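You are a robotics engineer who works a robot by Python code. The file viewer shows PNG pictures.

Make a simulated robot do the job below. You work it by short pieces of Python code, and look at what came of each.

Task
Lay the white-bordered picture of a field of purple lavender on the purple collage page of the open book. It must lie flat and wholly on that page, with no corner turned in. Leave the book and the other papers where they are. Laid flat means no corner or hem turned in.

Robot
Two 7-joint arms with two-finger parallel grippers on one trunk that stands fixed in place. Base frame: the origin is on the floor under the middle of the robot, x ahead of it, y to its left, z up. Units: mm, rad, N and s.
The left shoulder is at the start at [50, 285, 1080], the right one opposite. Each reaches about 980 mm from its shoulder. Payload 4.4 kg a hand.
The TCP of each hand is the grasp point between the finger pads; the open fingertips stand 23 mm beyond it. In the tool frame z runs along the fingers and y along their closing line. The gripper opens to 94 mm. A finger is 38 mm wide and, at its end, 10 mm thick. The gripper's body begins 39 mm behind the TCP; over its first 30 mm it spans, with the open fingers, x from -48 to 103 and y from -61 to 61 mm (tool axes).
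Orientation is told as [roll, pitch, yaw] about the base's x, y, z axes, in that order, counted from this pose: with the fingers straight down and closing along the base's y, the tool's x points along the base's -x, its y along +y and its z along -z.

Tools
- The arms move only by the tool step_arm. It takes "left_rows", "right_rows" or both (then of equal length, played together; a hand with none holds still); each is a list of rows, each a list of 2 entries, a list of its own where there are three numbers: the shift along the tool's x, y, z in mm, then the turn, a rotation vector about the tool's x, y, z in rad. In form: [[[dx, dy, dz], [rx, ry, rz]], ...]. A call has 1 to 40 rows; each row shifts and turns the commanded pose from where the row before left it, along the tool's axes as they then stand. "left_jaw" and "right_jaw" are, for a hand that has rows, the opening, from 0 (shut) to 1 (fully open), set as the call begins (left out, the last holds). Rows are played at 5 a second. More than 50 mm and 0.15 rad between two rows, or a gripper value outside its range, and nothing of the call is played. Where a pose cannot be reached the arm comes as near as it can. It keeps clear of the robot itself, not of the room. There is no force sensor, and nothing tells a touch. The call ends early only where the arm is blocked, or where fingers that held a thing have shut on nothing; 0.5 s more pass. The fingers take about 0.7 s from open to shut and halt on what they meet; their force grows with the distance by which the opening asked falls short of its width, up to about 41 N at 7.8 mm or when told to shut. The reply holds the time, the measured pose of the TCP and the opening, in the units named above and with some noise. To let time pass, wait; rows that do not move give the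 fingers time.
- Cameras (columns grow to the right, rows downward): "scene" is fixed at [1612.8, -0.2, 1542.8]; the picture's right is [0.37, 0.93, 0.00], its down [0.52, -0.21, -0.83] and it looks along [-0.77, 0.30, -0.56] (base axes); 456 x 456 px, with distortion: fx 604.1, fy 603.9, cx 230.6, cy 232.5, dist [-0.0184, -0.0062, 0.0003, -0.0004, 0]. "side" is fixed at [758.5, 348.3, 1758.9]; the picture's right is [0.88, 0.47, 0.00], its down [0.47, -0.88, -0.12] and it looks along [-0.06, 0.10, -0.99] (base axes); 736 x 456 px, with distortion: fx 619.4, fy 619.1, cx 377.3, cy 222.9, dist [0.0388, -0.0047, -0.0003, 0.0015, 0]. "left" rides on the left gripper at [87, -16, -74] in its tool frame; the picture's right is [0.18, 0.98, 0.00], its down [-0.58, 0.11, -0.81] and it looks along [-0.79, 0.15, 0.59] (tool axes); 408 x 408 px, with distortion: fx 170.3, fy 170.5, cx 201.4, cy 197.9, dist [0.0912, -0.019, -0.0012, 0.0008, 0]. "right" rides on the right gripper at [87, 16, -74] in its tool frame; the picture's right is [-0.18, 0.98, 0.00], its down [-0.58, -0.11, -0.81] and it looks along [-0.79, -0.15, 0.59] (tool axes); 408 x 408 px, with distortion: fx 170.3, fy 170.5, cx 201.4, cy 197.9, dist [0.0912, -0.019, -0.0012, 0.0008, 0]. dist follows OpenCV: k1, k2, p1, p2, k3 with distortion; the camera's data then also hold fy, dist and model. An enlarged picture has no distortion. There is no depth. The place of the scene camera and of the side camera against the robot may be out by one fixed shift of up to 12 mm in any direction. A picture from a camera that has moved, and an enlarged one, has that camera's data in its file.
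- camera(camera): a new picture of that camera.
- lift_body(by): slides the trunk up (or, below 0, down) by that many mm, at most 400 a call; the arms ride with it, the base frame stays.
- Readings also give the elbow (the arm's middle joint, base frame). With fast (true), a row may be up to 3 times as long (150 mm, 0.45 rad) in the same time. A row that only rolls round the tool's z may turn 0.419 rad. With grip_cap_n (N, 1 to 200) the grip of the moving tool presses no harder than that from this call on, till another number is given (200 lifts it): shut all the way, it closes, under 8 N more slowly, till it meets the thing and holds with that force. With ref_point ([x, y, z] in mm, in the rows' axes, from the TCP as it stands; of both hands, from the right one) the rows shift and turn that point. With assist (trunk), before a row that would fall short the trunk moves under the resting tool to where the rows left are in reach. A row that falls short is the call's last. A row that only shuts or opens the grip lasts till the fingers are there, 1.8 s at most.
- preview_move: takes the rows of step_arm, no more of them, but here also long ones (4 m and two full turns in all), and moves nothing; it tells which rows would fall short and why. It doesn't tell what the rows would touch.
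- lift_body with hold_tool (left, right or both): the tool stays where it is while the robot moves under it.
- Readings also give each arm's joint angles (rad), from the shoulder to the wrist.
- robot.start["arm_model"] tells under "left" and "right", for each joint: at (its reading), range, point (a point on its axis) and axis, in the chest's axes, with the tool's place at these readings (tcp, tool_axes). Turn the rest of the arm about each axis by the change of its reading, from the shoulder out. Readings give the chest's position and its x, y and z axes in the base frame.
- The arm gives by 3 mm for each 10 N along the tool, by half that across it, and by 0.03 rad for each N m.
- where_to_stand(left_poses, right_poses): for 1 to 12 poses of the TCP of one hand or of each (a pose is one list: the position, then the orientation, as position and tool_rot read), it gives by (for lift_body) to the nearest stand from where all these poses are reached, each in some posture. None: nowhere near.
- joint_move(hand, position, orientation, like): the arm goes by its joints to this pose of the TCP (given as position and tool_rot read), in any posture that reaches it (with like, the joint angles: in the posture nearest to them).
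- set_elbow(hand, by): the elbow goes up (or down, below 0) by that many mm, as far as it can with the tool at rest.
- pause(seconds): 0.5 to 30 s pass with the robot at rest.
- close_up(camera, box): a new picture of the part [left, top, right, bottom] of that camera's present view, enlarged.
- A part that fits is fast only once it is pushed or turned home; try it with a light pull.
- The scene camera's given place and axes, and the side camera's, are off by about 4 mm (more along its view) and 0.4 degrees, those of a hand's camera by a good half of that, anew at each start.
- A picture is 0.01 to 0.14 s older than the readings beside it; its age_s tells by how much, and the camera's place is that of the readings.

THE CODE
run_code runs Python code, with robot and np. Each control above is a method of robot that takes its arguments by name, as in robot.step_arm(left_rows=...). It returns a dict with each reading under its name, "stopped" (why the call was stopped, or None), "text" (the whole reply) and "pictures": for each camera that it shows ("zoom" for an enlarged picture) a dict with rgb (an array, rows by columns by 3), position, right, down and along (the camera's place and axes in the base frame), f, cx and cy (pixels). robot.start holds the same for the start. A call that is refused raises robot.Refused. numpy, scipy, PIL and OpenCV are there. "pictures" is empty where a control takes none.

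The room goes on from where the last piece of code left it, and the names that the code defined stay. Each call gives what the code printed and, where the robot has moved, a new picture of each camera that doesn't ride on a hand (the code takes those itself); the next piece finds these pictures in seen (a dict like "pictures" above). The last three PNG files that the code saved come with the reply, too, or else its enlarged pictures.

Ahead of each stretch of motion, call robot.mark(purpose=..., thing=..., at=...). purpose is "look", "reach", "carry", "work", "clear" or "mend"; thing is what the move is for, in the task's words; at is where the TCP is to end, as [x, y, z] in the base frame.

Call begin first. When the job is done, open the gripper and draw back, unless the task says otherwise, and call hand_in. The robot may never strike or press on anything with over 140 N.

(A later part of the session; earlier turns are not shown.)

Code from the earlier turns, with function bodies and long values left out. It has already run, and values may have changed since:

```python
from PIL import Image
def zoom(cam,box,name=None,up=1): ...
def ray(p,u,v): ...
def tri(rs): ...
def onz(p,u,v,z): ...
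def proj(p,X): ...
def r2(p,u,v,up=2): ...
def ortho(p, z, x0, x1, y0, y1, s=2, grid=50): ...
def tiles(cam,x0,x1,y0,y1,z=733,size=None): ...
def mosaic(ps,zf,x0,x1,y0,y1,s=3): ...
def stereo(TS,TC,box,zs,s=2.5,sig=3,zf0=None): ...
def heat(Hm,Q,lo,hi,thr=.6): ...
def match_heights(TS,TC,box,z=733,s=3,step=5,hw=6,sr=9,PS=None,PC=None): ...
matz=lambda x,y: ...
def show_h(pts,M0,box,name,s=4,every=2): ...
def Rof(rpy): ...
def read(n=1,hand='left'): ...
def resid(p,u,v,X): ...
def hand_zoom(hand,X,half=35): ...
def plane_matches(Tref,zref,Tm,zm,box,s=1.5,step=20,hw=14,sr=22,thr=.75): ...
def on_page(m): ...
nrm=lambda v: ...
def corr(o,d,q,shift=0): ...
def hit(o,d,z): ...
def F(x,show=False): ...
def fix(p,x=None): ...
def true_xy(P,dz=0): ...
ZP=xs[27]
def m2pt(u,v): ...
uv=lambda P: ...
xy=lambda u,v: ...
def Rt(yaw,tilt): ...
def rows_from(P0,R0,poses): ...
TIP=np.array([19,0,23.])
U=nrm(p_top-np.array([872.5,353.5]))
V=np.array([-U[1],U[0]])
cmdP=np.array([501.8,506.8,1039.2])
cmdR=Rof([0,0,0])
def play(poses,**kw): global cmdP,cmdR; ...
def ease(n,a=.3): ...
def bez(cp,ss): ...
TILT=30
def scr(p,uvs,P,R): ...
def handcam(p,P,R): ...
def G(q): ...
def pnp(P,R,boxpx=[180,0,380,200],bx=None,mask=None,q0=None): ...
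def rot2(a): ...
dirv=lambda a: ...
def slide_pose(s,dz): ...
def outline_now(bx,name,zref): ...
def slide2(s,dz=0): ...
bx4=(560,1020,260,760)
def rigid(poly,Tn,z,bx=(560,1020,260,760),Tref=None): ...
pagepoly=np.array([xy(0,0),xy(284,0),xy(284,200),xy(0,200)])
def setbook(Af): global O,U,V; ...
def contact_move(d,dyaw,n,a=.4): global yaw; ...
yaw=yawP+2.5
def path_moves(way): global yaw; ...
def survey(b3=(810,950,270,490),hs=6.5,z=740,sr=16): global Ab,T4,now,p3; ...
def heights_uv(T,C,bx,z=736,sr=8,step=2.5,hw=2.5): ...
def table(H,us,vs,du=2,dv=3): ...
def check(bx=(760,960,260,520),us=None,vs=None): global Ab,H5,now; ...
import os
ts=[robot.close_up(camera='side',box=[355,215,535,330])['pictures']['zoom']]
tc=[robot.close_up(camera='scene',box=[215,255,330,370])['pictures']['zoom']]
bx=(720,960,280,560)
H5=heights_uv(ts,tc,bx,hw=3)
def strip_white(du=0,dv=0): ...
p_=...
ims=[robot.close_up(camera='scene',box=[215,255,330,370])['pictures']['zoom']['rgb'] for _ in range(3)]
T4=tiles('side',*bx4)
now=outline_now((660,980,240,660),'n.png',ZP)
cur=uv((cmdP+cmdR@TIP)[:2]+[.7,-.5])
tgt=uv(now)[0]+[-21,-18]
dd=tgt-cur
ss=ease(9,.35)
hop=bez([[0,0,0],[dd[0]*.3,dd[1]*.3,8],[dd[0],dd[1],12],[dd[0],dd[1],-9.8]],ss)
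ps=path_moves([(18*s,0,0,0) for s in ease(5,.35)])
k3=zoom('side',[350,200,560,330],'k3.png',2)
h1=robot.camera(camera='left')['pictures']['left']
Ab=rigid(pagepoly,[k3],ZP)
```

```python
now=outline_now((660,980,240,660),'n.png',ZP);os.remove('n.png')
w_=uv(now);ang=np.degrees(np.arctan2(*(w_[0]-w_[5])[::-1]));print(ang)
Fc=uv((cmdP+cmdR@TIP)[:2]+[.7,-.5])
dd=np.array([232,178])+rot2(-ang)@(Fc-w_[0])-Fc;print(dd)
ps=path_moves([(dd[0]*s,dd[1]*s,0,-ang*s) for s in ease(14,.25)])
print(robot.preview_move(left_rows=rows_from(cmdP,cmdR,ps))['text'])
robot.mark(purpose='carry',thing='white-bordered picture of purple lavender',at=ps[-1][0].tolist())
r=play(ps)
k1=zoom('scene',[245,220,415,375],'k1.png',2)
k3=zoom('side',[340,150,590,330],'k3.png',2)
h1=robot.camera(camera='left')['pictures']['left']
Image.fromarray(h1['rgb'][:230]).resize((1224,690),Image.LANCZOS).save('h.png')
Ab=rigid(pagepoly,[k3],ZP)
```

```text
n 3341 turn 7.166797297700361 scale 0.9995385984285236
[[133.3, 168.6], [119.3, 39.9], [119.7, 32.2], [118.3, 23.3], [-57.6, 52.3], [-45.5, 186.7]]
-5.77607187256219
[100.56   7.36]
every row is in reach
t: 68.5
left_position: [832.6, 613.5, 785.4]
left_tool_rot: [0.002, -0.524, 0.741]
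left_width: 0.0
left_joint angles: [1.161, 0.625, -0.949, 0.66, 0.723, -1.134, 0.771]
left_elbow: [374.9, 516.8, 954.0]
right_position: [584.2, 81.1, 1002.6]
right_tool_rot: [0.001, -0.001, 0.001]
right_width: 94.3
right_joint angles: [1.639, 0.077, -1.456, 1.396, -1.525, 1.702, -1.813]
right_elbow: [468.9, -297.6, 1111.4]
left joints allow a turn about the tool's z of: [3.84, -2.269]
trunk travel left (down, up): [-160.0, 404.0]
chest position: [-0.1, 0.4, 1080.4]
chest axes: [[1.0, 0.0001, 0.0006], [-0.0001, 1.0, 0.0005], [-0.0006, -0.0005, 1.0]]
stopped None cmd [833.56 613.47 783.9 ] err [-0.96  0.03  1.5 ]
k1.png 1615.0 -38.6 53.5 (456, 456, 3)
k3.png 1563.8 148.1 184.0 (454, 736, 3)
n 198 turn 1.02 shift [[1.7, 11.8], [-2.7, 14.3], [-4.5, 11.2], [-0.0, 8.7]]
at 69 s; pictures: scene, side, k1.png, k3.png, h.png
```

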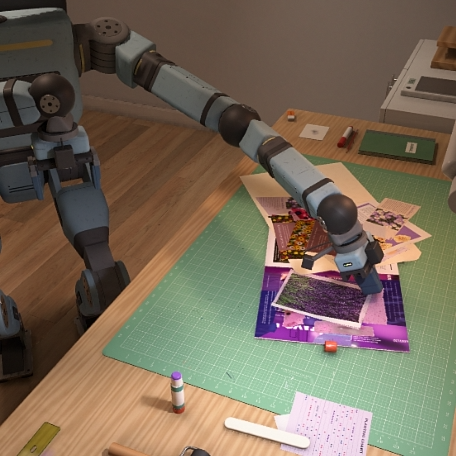

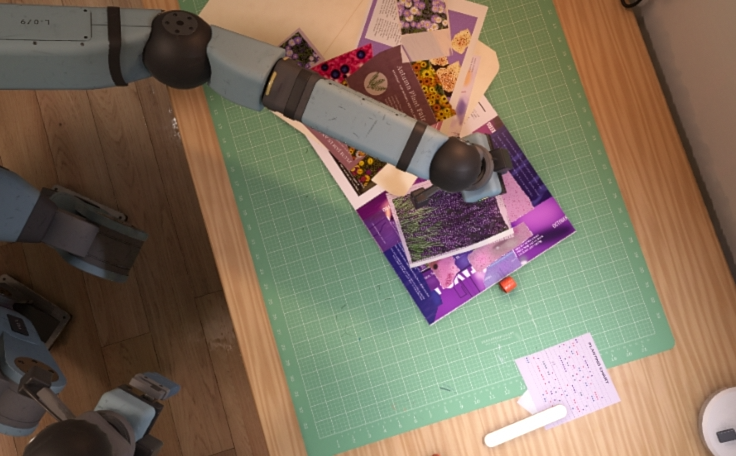

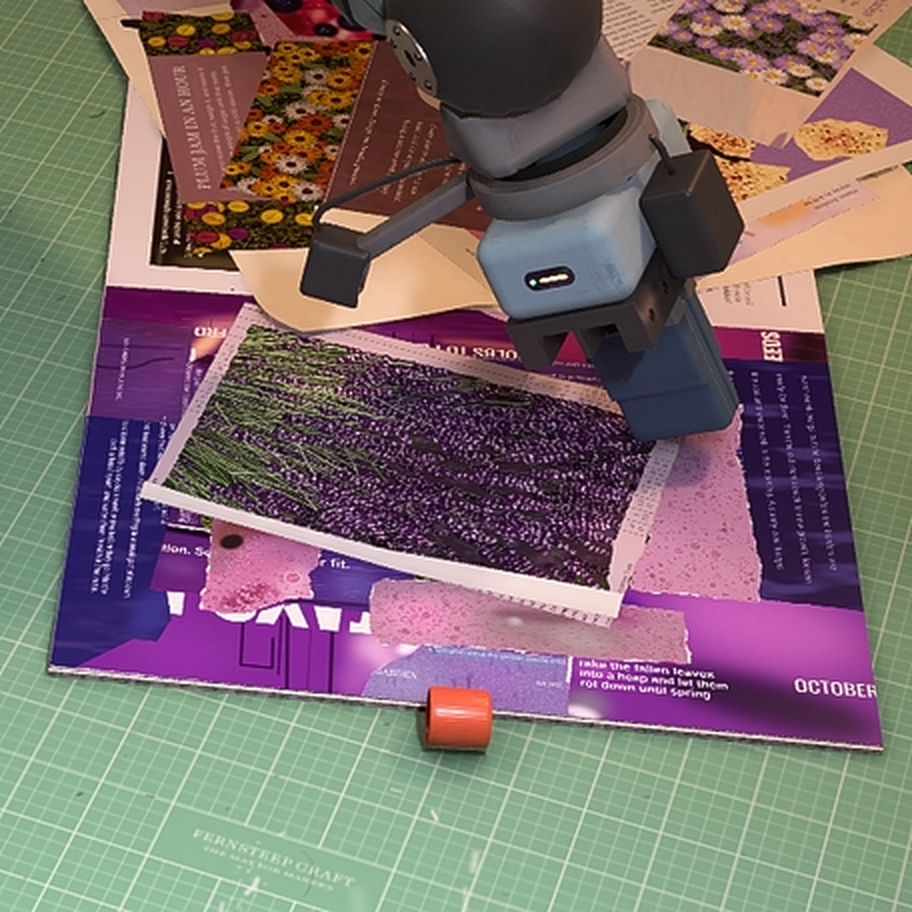

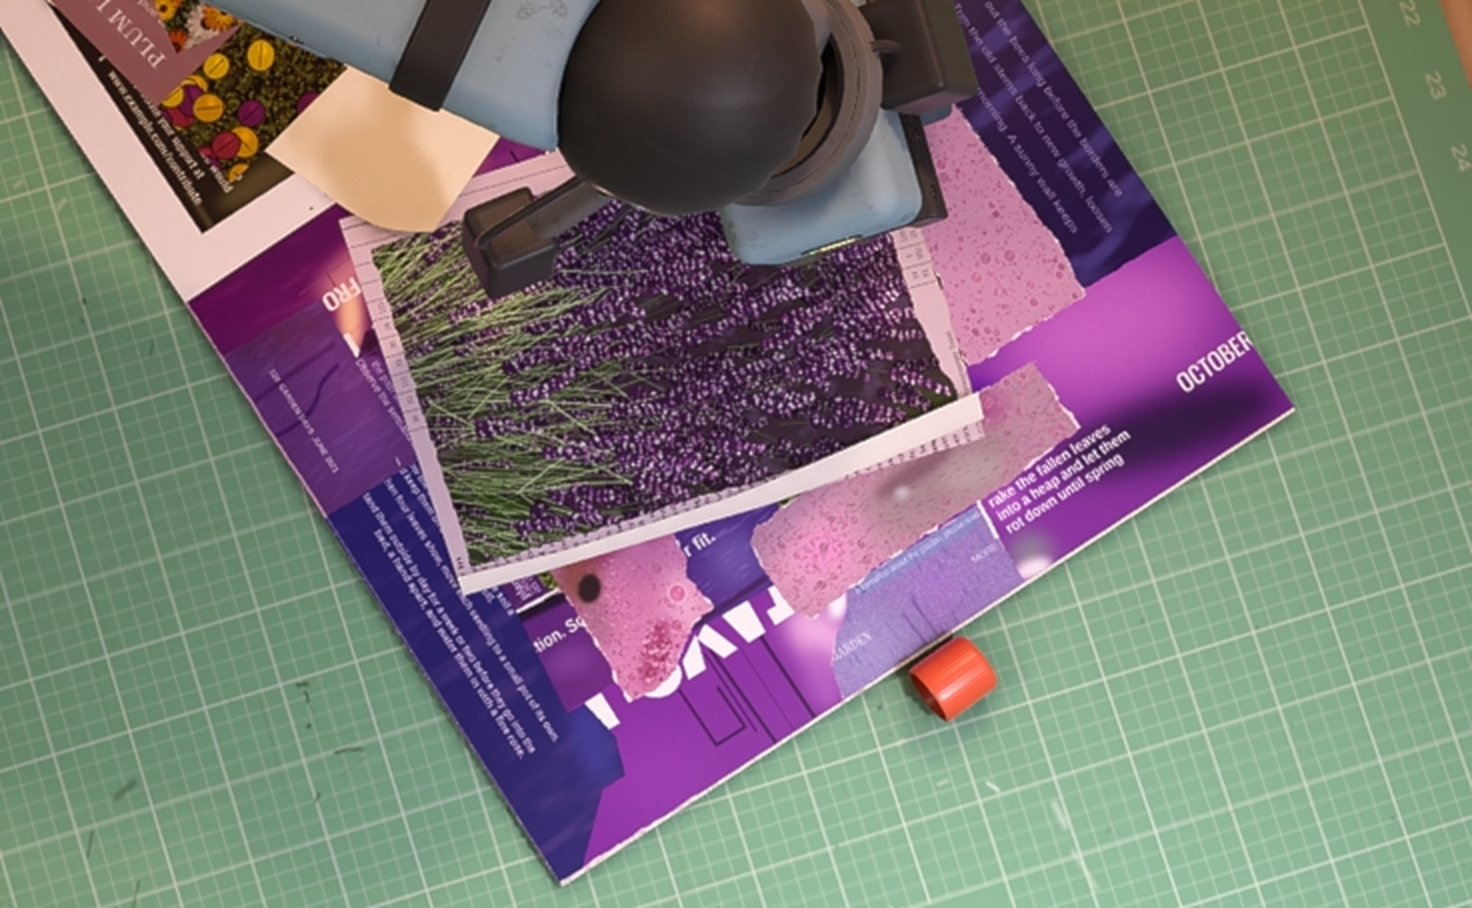

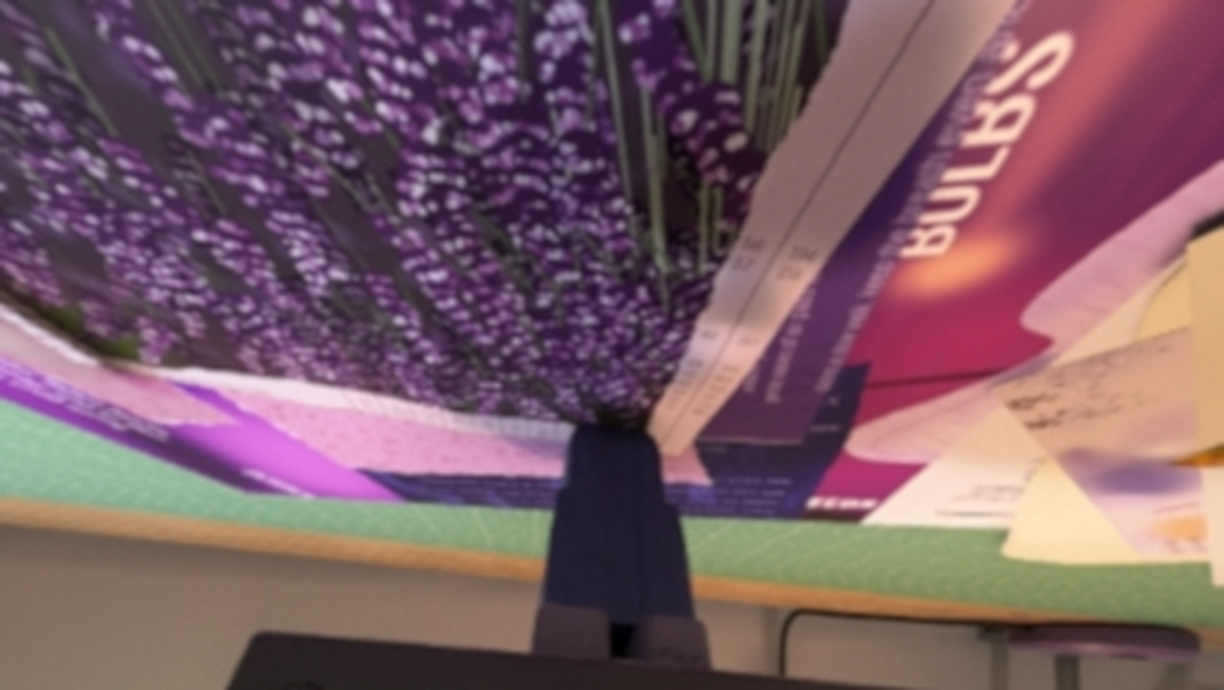

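```python
setbook(Ab)
k1=zoom('scene',[265,285,325,325],'k1.png',2)
k2=zoom('scene',[312,295,372,340],'k2.png',2)
k3=zoom('side',[400,210,525,287],'k3.png',2)
```

```text
k1.png 4580.3 -260.8 -322.3 (456, 456, 3)
k2.png 4574.0 -616.7 -416.6 (456, 456, 3)
k3.png 3658.0 -133.8 76.0 (454, 736, 3)
at 69 s; pictures: k1.png, k2.png, k3.png
```

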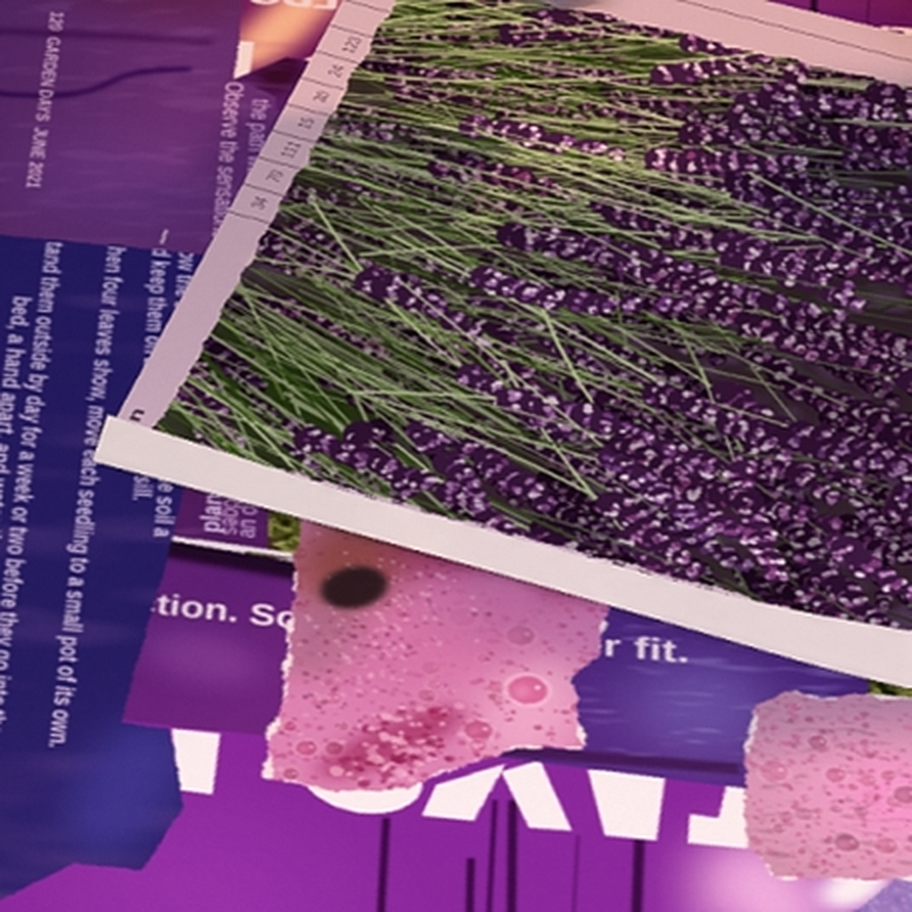

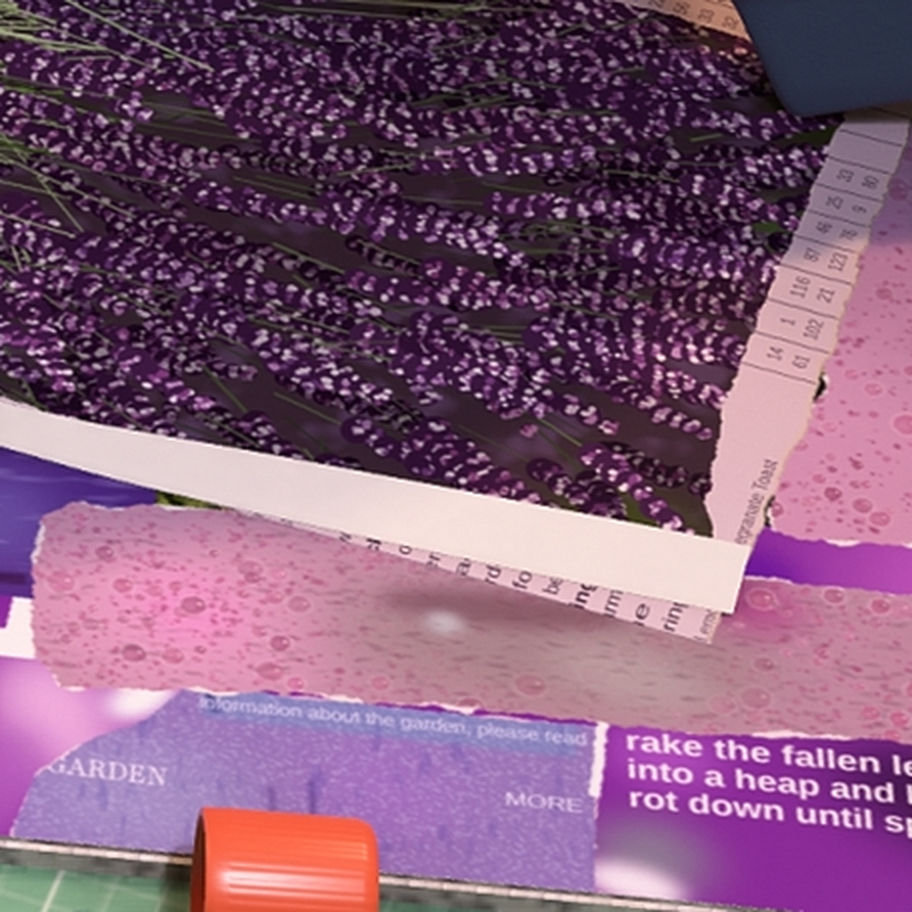

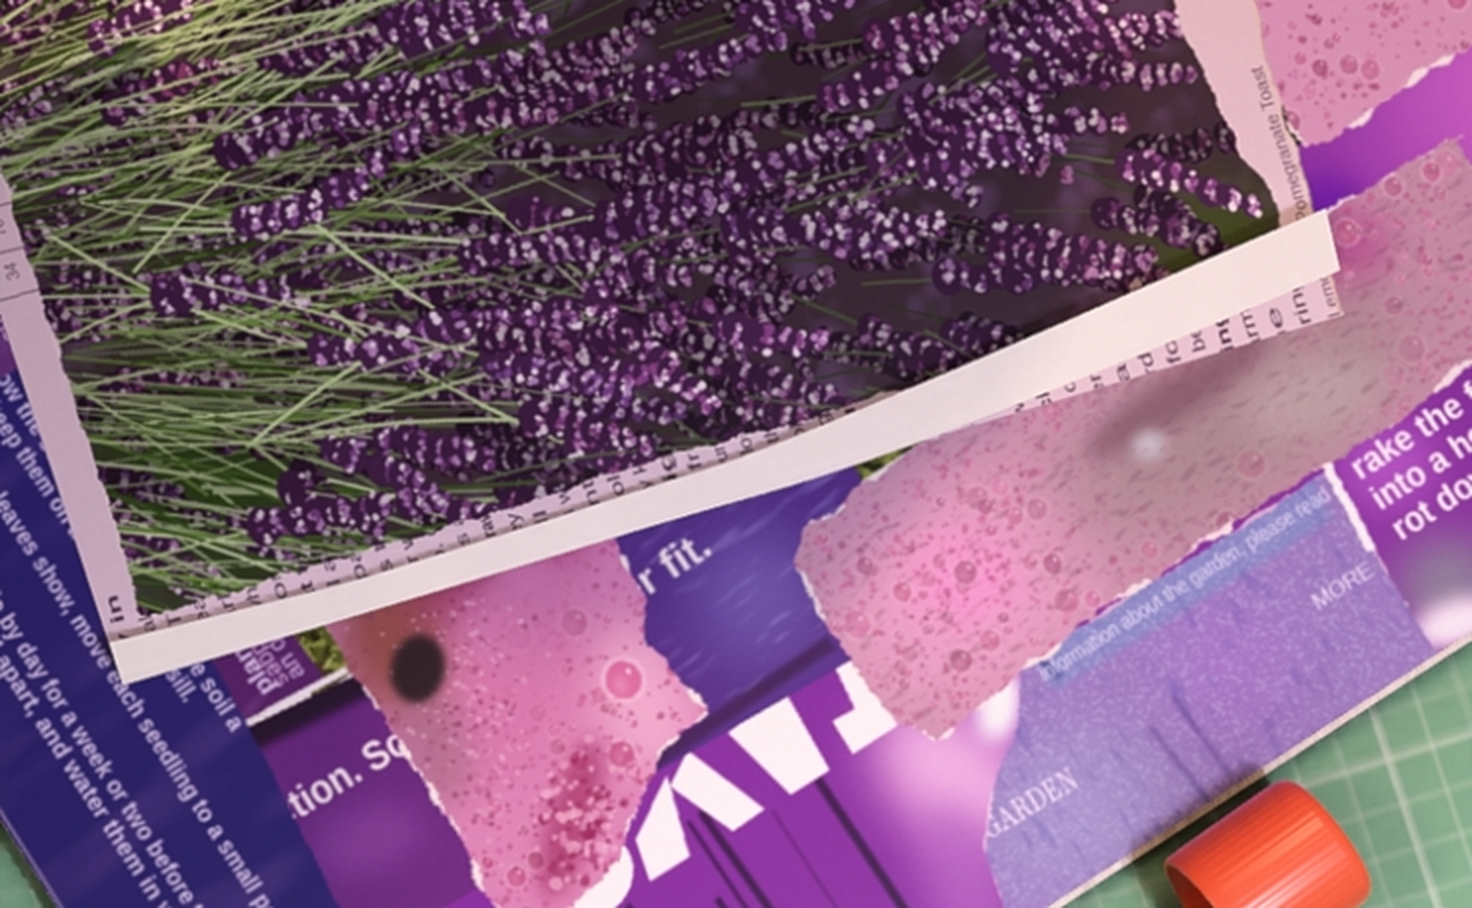

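```python
def tri_uv(ps_,a1,pc_,a2):
    X,e=tri([r2(ps_,*a1),r2(pc_,*a2)]);h=X[2]-matz(X[0],X[1]);return np.r_[uv(true_xy(X,h-3.8)),h-3.8],e[0]
print(tri_uv(k3,(112,640),k1,(107,415)),tri_uv(k3,(123,685),k1,(95,461)))
print(tri_uv(k3,(1329,210),k2,(752,545)),tri_uv(k3,(1339,270),k2,(735,613)))
now=outline_now((660,980,340,700),'n.png',ZP)
bx=(700,960,380,660)
H5=heights_uv(tiles('side',*bx),tiles('scene',*bx),bx,hw=3,step=4)
table(H5,list(range(20,240,10)),range(30,240,10),du=4,dv=4)
k4=zoom('scene',[280,255,330,300],'k4.png',2)
```

```text
(array([ 25.08, 100.48,   3.29]), 0.63) (array([23.64, 94.55,  0.17]), 0.18)
(array([199.02,  59.51,   5.32]), 0.48) (array([196.92,  51.71,   0.54]), 0.21)
n 2983 turn -2.4739506706446295 scale 0.9995648308402918
[[229.7, 170.9], [194.2, 46.3], [193.3, 38.7], [190.4, 30.2], [21.9, 88.3], [56.4, 218.8]]
v\u    20   30   40   50   60   70   80   90  100  110  120  130  140  150  160  170  180  190  200  210  220  230
  30    .  6.4  3.8  3.9  3.7  3.8  3.9  3.8  3.8  3.8  3.8  3.8  3.9  3.9  3.9  3.9  3.9  3.9  3.9  3.9  3.9  3.9
  40    .  3.8  3.8  3.8  3.8  3.8  3.8  3.7  3.7  3.7  3.8  3.9  3.9  3.9  3.9  3.9  3.9  3.9  3.9  3.9  4.0  3.7
  50  3.8  3.9  3.8  3.7  3.8  3.8  3.8  3.8  3.8  3.7  3.8  3.9  3.9  3.9  3.9  4.1  4.1  4.1  3.9  3.9  3.8    .
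  60  3.7  3.6  3.4  3.7  3.7  3.8  3.8  3.8  3.8  3.8  3.8  3.9  4.0  4.3  4.2  4.3  8.6  8.3  3.9  4.0  3.9    .
  70  3.7  3.7  3.7  3.8  3.8  3.8  3.8  3.8  4.0  3.9  3.9  7.1    .    .    .    .  4.4  4.4  4.2  4.0  4.0  4.0
  80  3.7  3.7  3.7  3.7  3.9  4.3  3.7    .  4.2  4.5  4.6  4.4  4.3  4.3  4.3  4.3  4.3  4.4  4.4  4.0  4.0  4.0
  90  3.7  3.9  4.1  4.2  4.2  4.3  4.4  4.4  4.3  4.4  4.5  4.5  4.4  4.3  4.3  4.3  4.2  4.3  4.2  4.0  4.0  4.0
 100  3.7  4.9  4.1  4.1  4.2  4.2  4.3  4.2  4.1  4.2  4.3  4.4  4.4  4.3  4.3  4.2  4.2  4.2  4.2  4.1  3.9  3.9
 110  3.8  4.0  4.1  4.1  4.1  4.1  4.1  4.1  4.0  4.1  4.2  4.3  4.3  4.3  4.2  4.2  4.3  4.4  4.5  4.4  3.9  3.9
 120  3.7  3.7  3.9  3.9  4.0  4.0  4.0  4.0  4.0  4.0  4.1  4.2  4.3  4.3  4.1  4.1  4.5  4.7  4.7    .    .    .
 130  3.7  3.7  4.0  3.9  3.9  3.9  4.0  4.0  4.0  4.0  4.1  4.2  4.2  4.2  4.2    .    .    .    .    .    .    .
 140  3.7  3.7  4.0  4.0  4.0  4.0  4.0  4.0  4.0  4.0  4.0  4.2  4.2  4.2  4.1    .    .    .    .    .    .    .
 150    .  3.7  3.9  3.9  4.0  4.0  4.0  4.0  4.0  4.0  4.0  4.1  4.2  4.2  4.1    .    .    .    .    .    .    .
 160  3.7  3.7  3.8  3.9  3.9  3.9  4.0  3.9  4.0  4.0  4.0  4.0  4.1  4.1    .    .    .    .    .    .    .    .
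 170  3.7  3.6  3.7  3.9  3.9  3.9  4.0    .    .  3.9  3.9  4.0  4.0    .    .    .    .    .    .    .    .    .
 180    .  3.6  3.7  3.9  3.9  3.9  3.9    .    .    .    .    .    .    .    .    .    .    .    .    .    .    .
 190    .    .  3.8  3.8  3.9  3.9  3.9    .    .    .    .    .    .    .    .    .    .    .    .    .    .    .
 200    .    .    .    .  3.9  3.8  3.8    .    .    .  3.9    .    .    .    .    .    .    .    .    .    .    .
 210    .    .    .    .    .    .    .  6.9    .    .    .    .    .    .    .    .    .    .    .    .    .    .
 220    .    .    .    .    .    .    .    .    .    .    .    .    .    .    .    .    .    .    .  7.5    .    .
 230    .    .    .    .    .    .    .    .    .    .    .    .    .    .    .    .    .    .    .    .    .    .
k4.png 5496.4 -449.4 -182.1 (456, 456, 3)
at 69 s; pictures: n.png, k4.png
```

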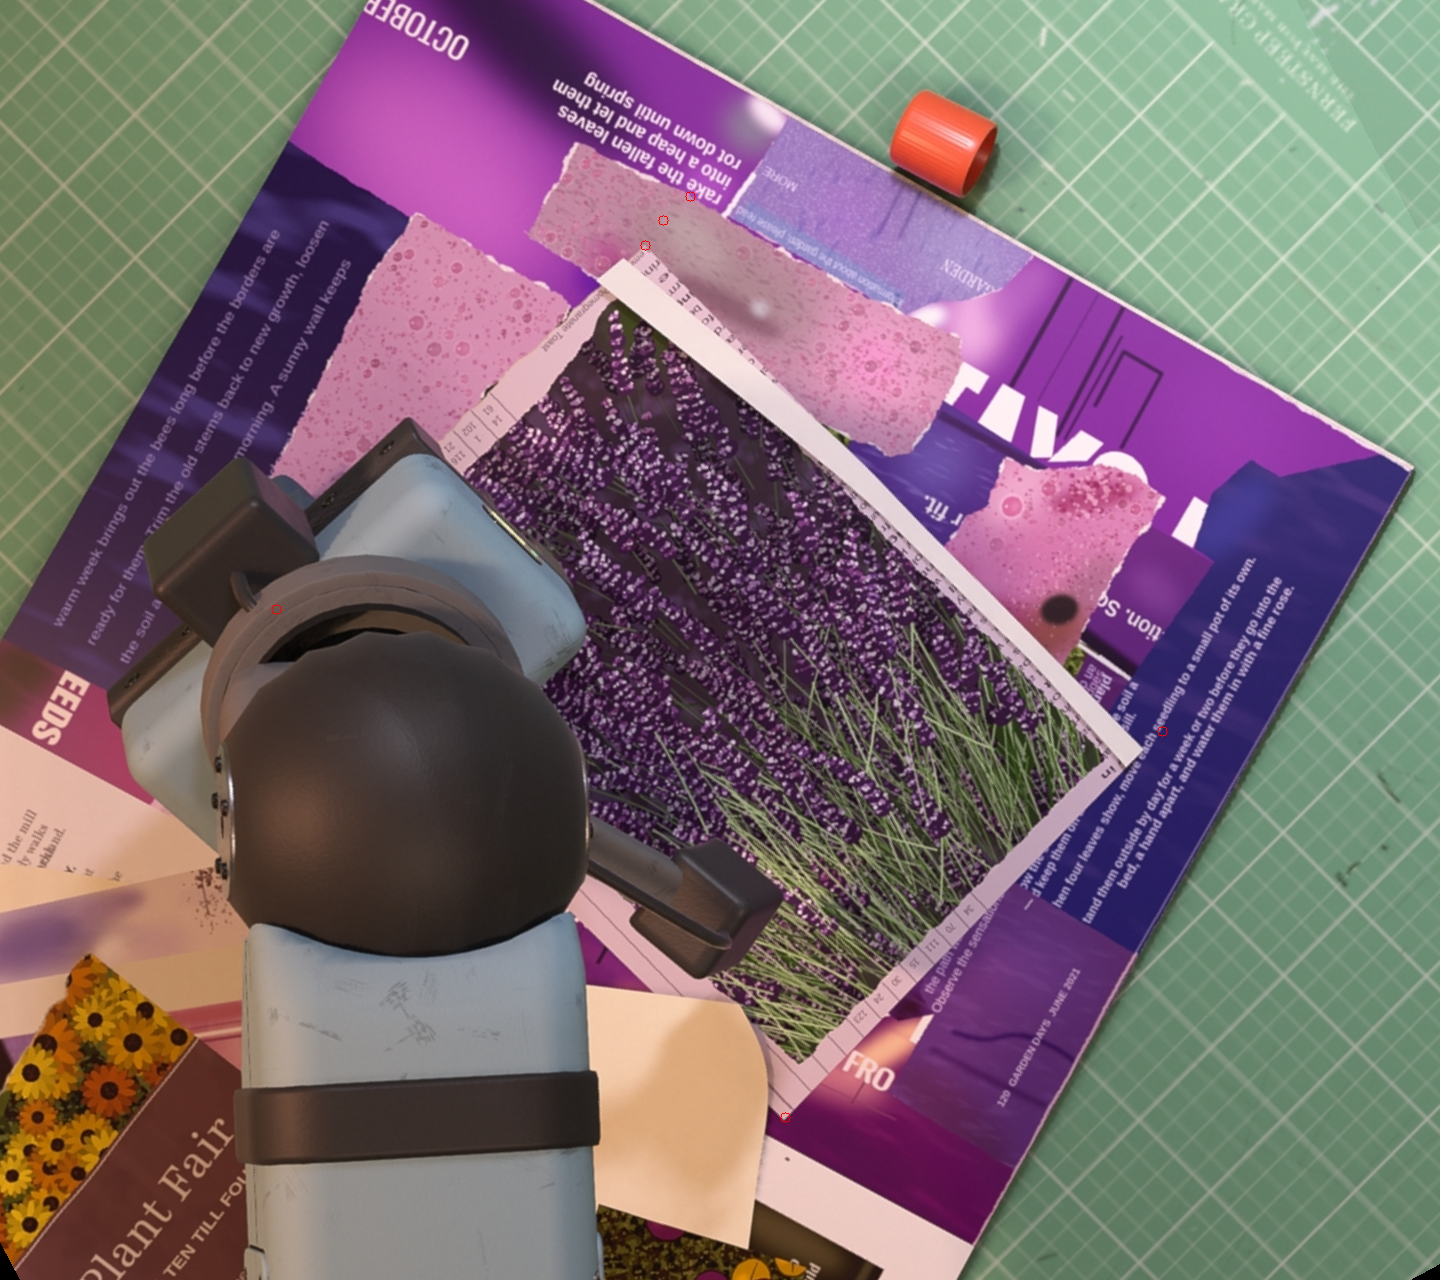

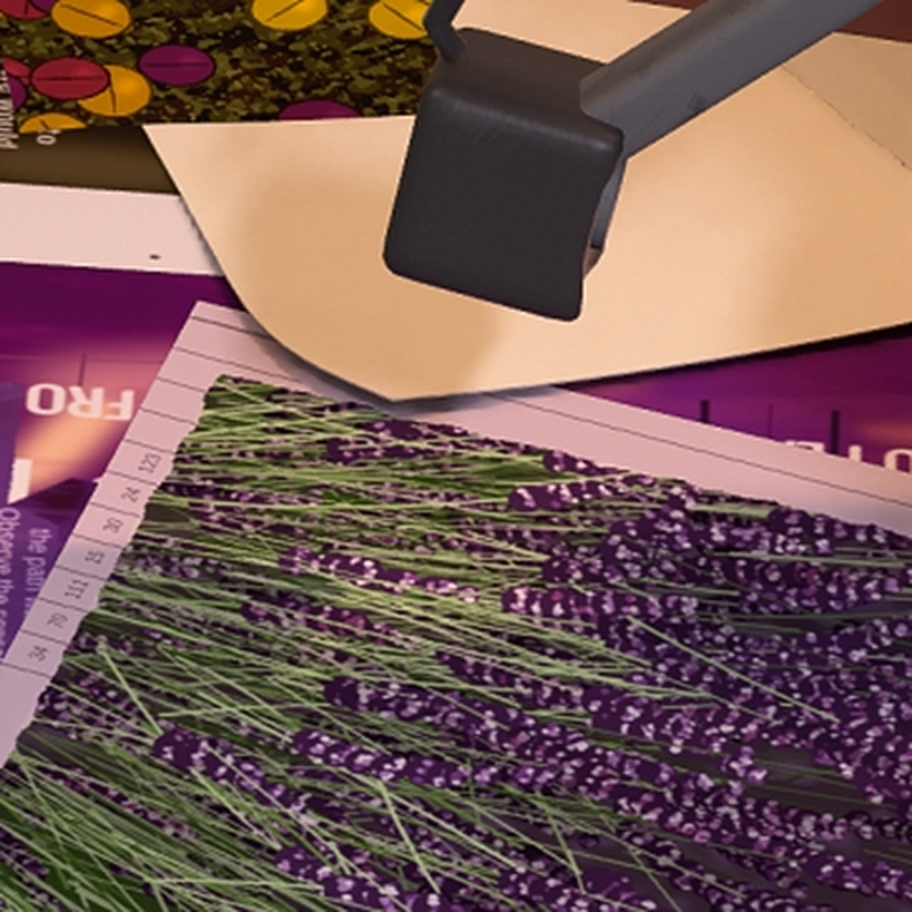

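```python
w_=uv(now);ang=np.degrees(np.arctan2(*(w_[0]-w_[5])[::-1]));yawP=np.degrees(np.arctan2(U[1],U[0]))
tgt=w_[4]+rot2(ang)@[96,65];fin=np.array([231,176])+rot2(-ang)@(tgt-w_[0]);print(ang,tgt,fin,yaw)
cur=uv((cmdP+cmdR@TIP)[:2]+[.7,-.5]);dd=tgt-cur
robot.mark(purpose='mend',thing='white-bordered picture of purple lavender',at=(np.r_[xy(*fin),ZP-1.5]-Rt(yawP-4,TILT)@TIP).tolist())
r=play(path_moves([(0,0,4,0),(-3,-1,11,0)]))
dd=dd-[-3,-1];dy=yawP-4+ang-yaw
ss=ease(8,.35)
hop=bez([[0,0,0],[dd[0]*.3,dd[1]*.3,8],[dd[0],dd[1],12],[dd[0],dd[1],-11.2]],ss)
e=fin-tgt
way=[(a_,b_,c_,dy*s) for (a_,b_,c_),s in zip(hop,ss)]
way+=[(dd[0],dd[1],-11.2,dy)]+[(dd[0]+e[0]*s,dd[1]+e[1]*s,-11.2,dy-ang*s) for s in ease(8,.35)]
r=play(path_moves(way),left_jaw=70/94)
k1=zoom('scene',[245,220,415,375],'k1.png',2)
k3=zoom('side',[340,150,590,330],'k3.png',2)
h1=robot.camera(camera='left')['pictures']['left']
Image.fromarray(h1['rgb'][:230]).resize((1224,690),Image.LANCZOS).save('h.png')
Ab=rigid(pagepoly,[k3],ZP)
```

```text
-15.472114446166351 [131.71 125.37] [148.73 105.99] 42.71324963221363
t: 69.4
left_position: [832.5, 610.4, 794.6]
left_tool_rot: [0.004, -0.524, 0.741]
left_width: 0.0
left_joint angles: [1.176, 0.641, -0.984, 0.691, 0.745, -1.15, 0.792]
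left_elbow: [373.5, 524.0, 958.9]
right_position: [584.8, 81.6, 1002.2]
right_tool_rot: [0.001, -0.001, 0.001]
right_width: 94.3
right_joint angles: [1.639, 0.077, -1.456, 1.396, -1.524, 1.702, -1.813]
right_elbow: [468.9, -297.6, 1111.4]
left joints allow a turn about the tool's z of: [3.84, -2.269]
trunk travel left (down, up): [-160.0, 404.0]
chest position: [0.6, 0.9, 1080.4]
chest axes: [[1.0, 0.0, -0.0002], [0.0, 1.0, -0.0001], [0.0002, 0.0001, 1.0]]
stopped None cmd [832.95 610.37 794.9 ] err [-0.45  0.03 -0.3 ]
t: 73.3
left_position: [845.6, 531.9, 786.2]
left_tool_rot: [-0.002, -0.523, 0.992]
left_width: 70.3
left_joint angles: [1.194, 0.511, -1.014, 0.663, 0.616, -1.285, 1.14]
left_elbow: [402.5, 478.1, 952.4]
right_position: [582.9, 83.3, 1003.3]
right_tool_rot: [0.001, -0.001, 0.001]
right_width: 94.3
right_joint angles: [1.639, 0.077, -1.456, 1.396, -1.524, 1.702, -1.813]
right_elbow: [470.6, -297.2, 1111.5]
left joints allow a turn about the tool's z of: [4.189, -1.92]
trunk travel left (down, up): [-160.0, 404.0]
chest position: [-0.1, 0.4, 1080.2]
chest axes: [[1.0, 0.0, 0.0007], [0.0, 1.0, 0.0005], [-0.0007, -0.0005, 1.0]]
stopped None cmd [846.33 533.04 783.7 ] err [-0.73 -1.14  2.5 ]
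k1.png 1615.0 -38.6 53.5 (456, 456, 3)
k3.png 1563.8 148.1 184.0 (454, 736, 3)
n 192 turn 1.31 shift [[4.3, 12.5], [-1.4, 15.7], [-3.6, 11.7], [2.1, 8.5]]
at 76 s; pictures: scene, side, k1.png, k3.png, h.png
```

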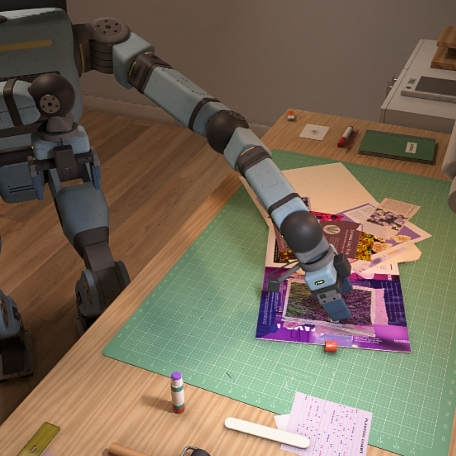

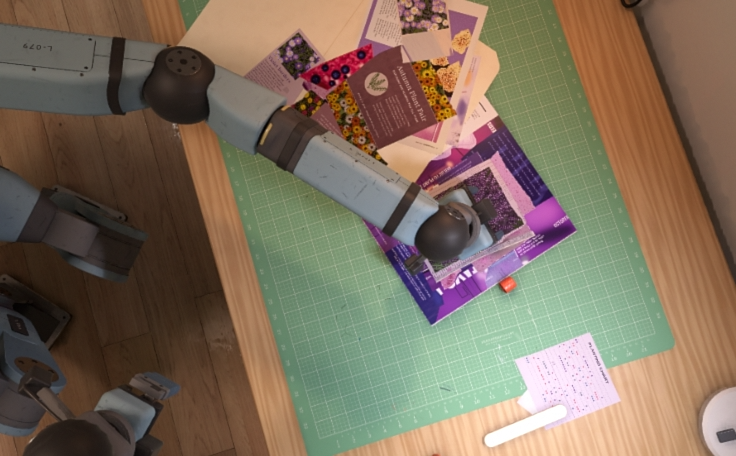

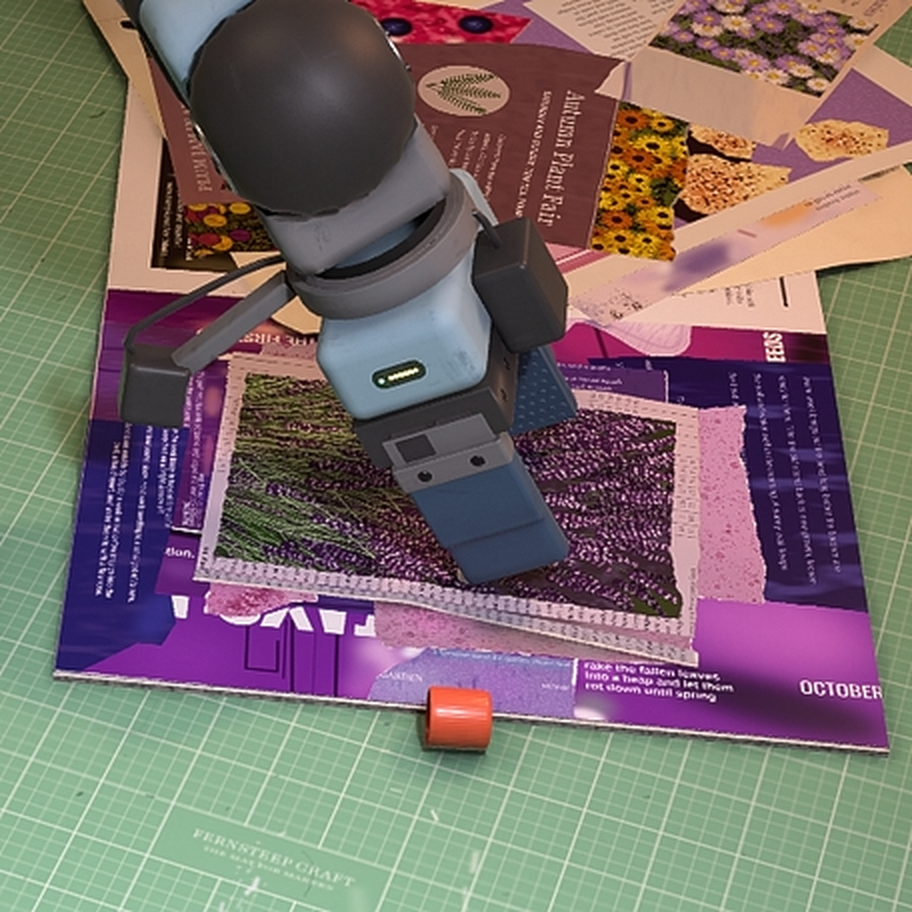

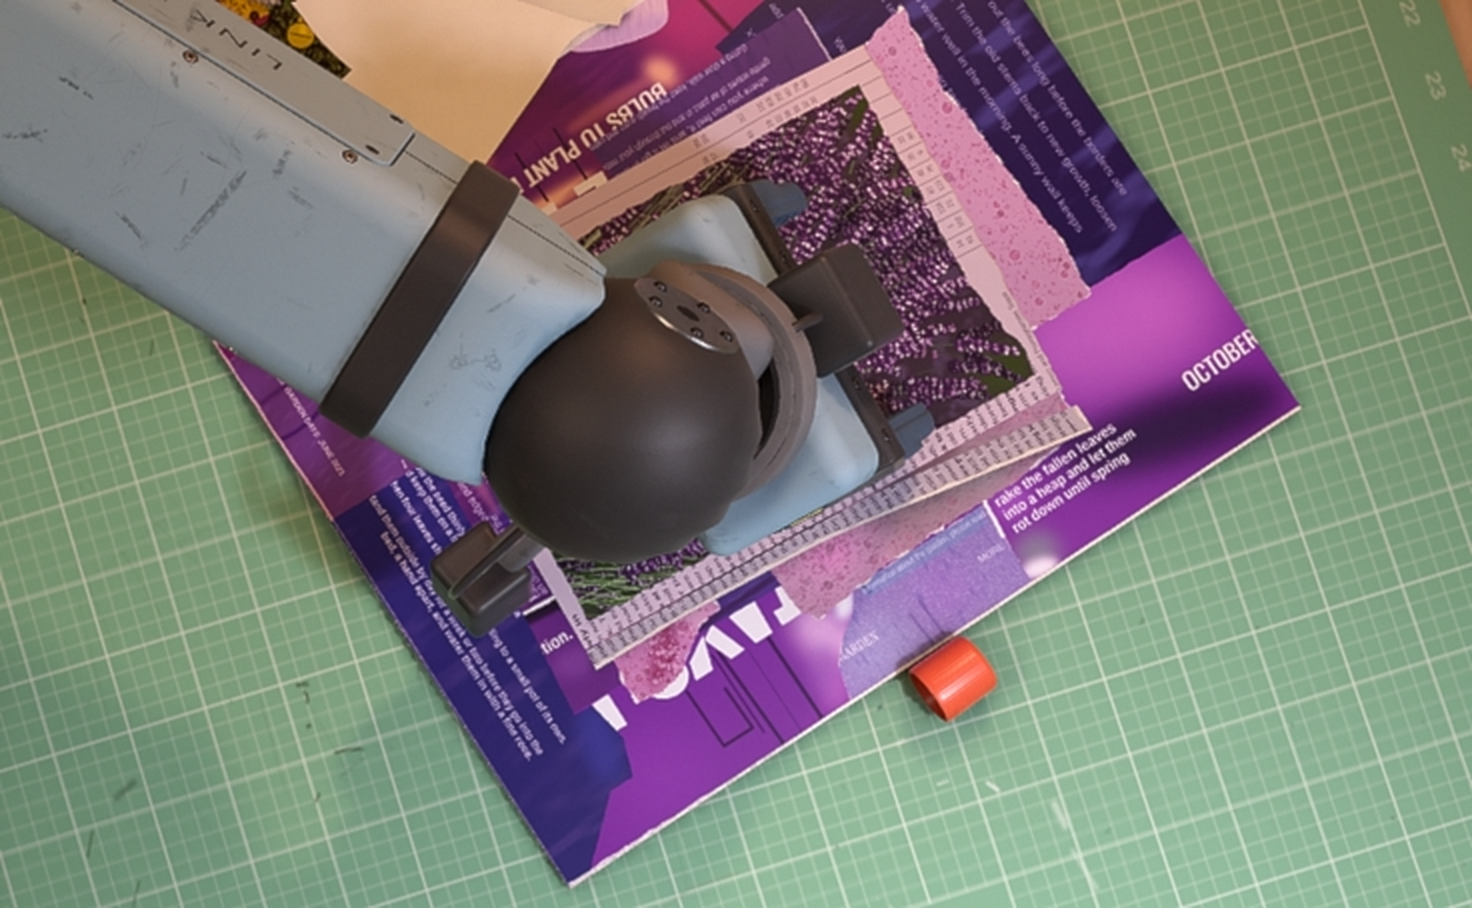

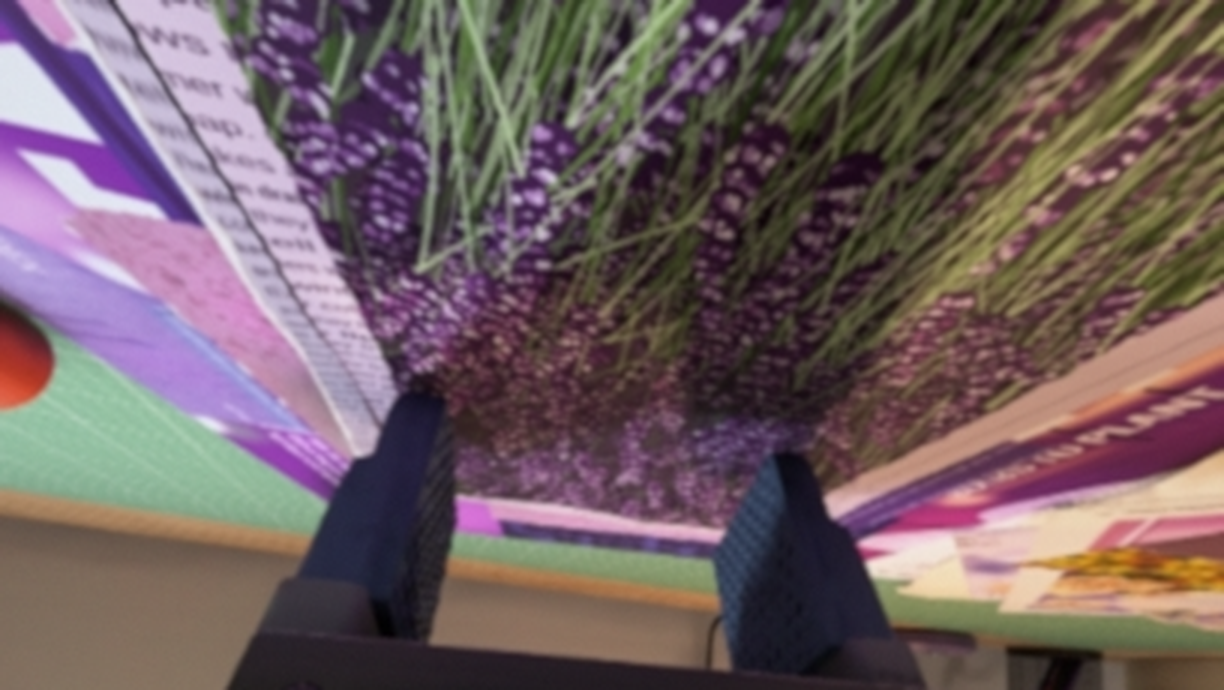

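```python
setbook(Ab)
for i in range(10):
    g_,p_=strip_white(124,6);print(g_)
    if g_<150: break
ps=path_moves([(0,0,4,0),(0,0,12,0),(-1,0,22,0),(-2,0,28,0)])
robot.mark(purpose='clear',thing='white-bordered picture of purple lavender',at=ps[-1][0].tolist())
r=play(ps)
k1=zoom('scene',[245,220,415,375],'k1.png',2)
k3=zoom('side',[340,150,590,330],'k3.png',2)
h1=robot.camera(camera='left')['pictures']['left']
Image.fromarray(h1['rgb'][:230]).resize((1224,690),Image.LANCZOS).save('h.png')
```

```text
198.5
103.0
t: 82.7
left_position: [845.0, 531.3, 811.1]
left_tool_rot: [0.001, -0.523, 0.987]
left_width: 70.3
left_joint angles: [1.211, 0.531, -1.004, 0.71, 0.614, -1.335, 1.138]
left_elbow: [402.4, 482.0, 958.4]
right_position: [583.3, 83.7, 1003.1]
right_tool_rot: [0.001, -0.001, 0.001]
right_width: 94.3
right_joint angles: [1.639, 0.077, -1.456, 1.396, -1.524, 1.702, -1.813]
right_elbow: [470.6, -297.2, 1111.5]
left joints allow a turn about the tool's z of: [4.189, -1.92]
trunk travel left (down, up): [-160.0, 404.0]
chest position: [0.3, 0.8, 1080.2]
chest axes: [[1.0, 0.0, 0.0001], [0.0, 1.0, 0.0], [-0.0001, 0.0, 1.0]]
stopped None cmd [845.35 531.3  811.7 ] err [-0.35  0.   -0.6 ]
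k1.png 1615.0 -38.6 53.5 (456, 456, 3)
k3.png 1563.8 148.1 184.0 (454, 736, 3)
at 83 s; pictures: scene, side, k1.png, k3.png, h.png
```

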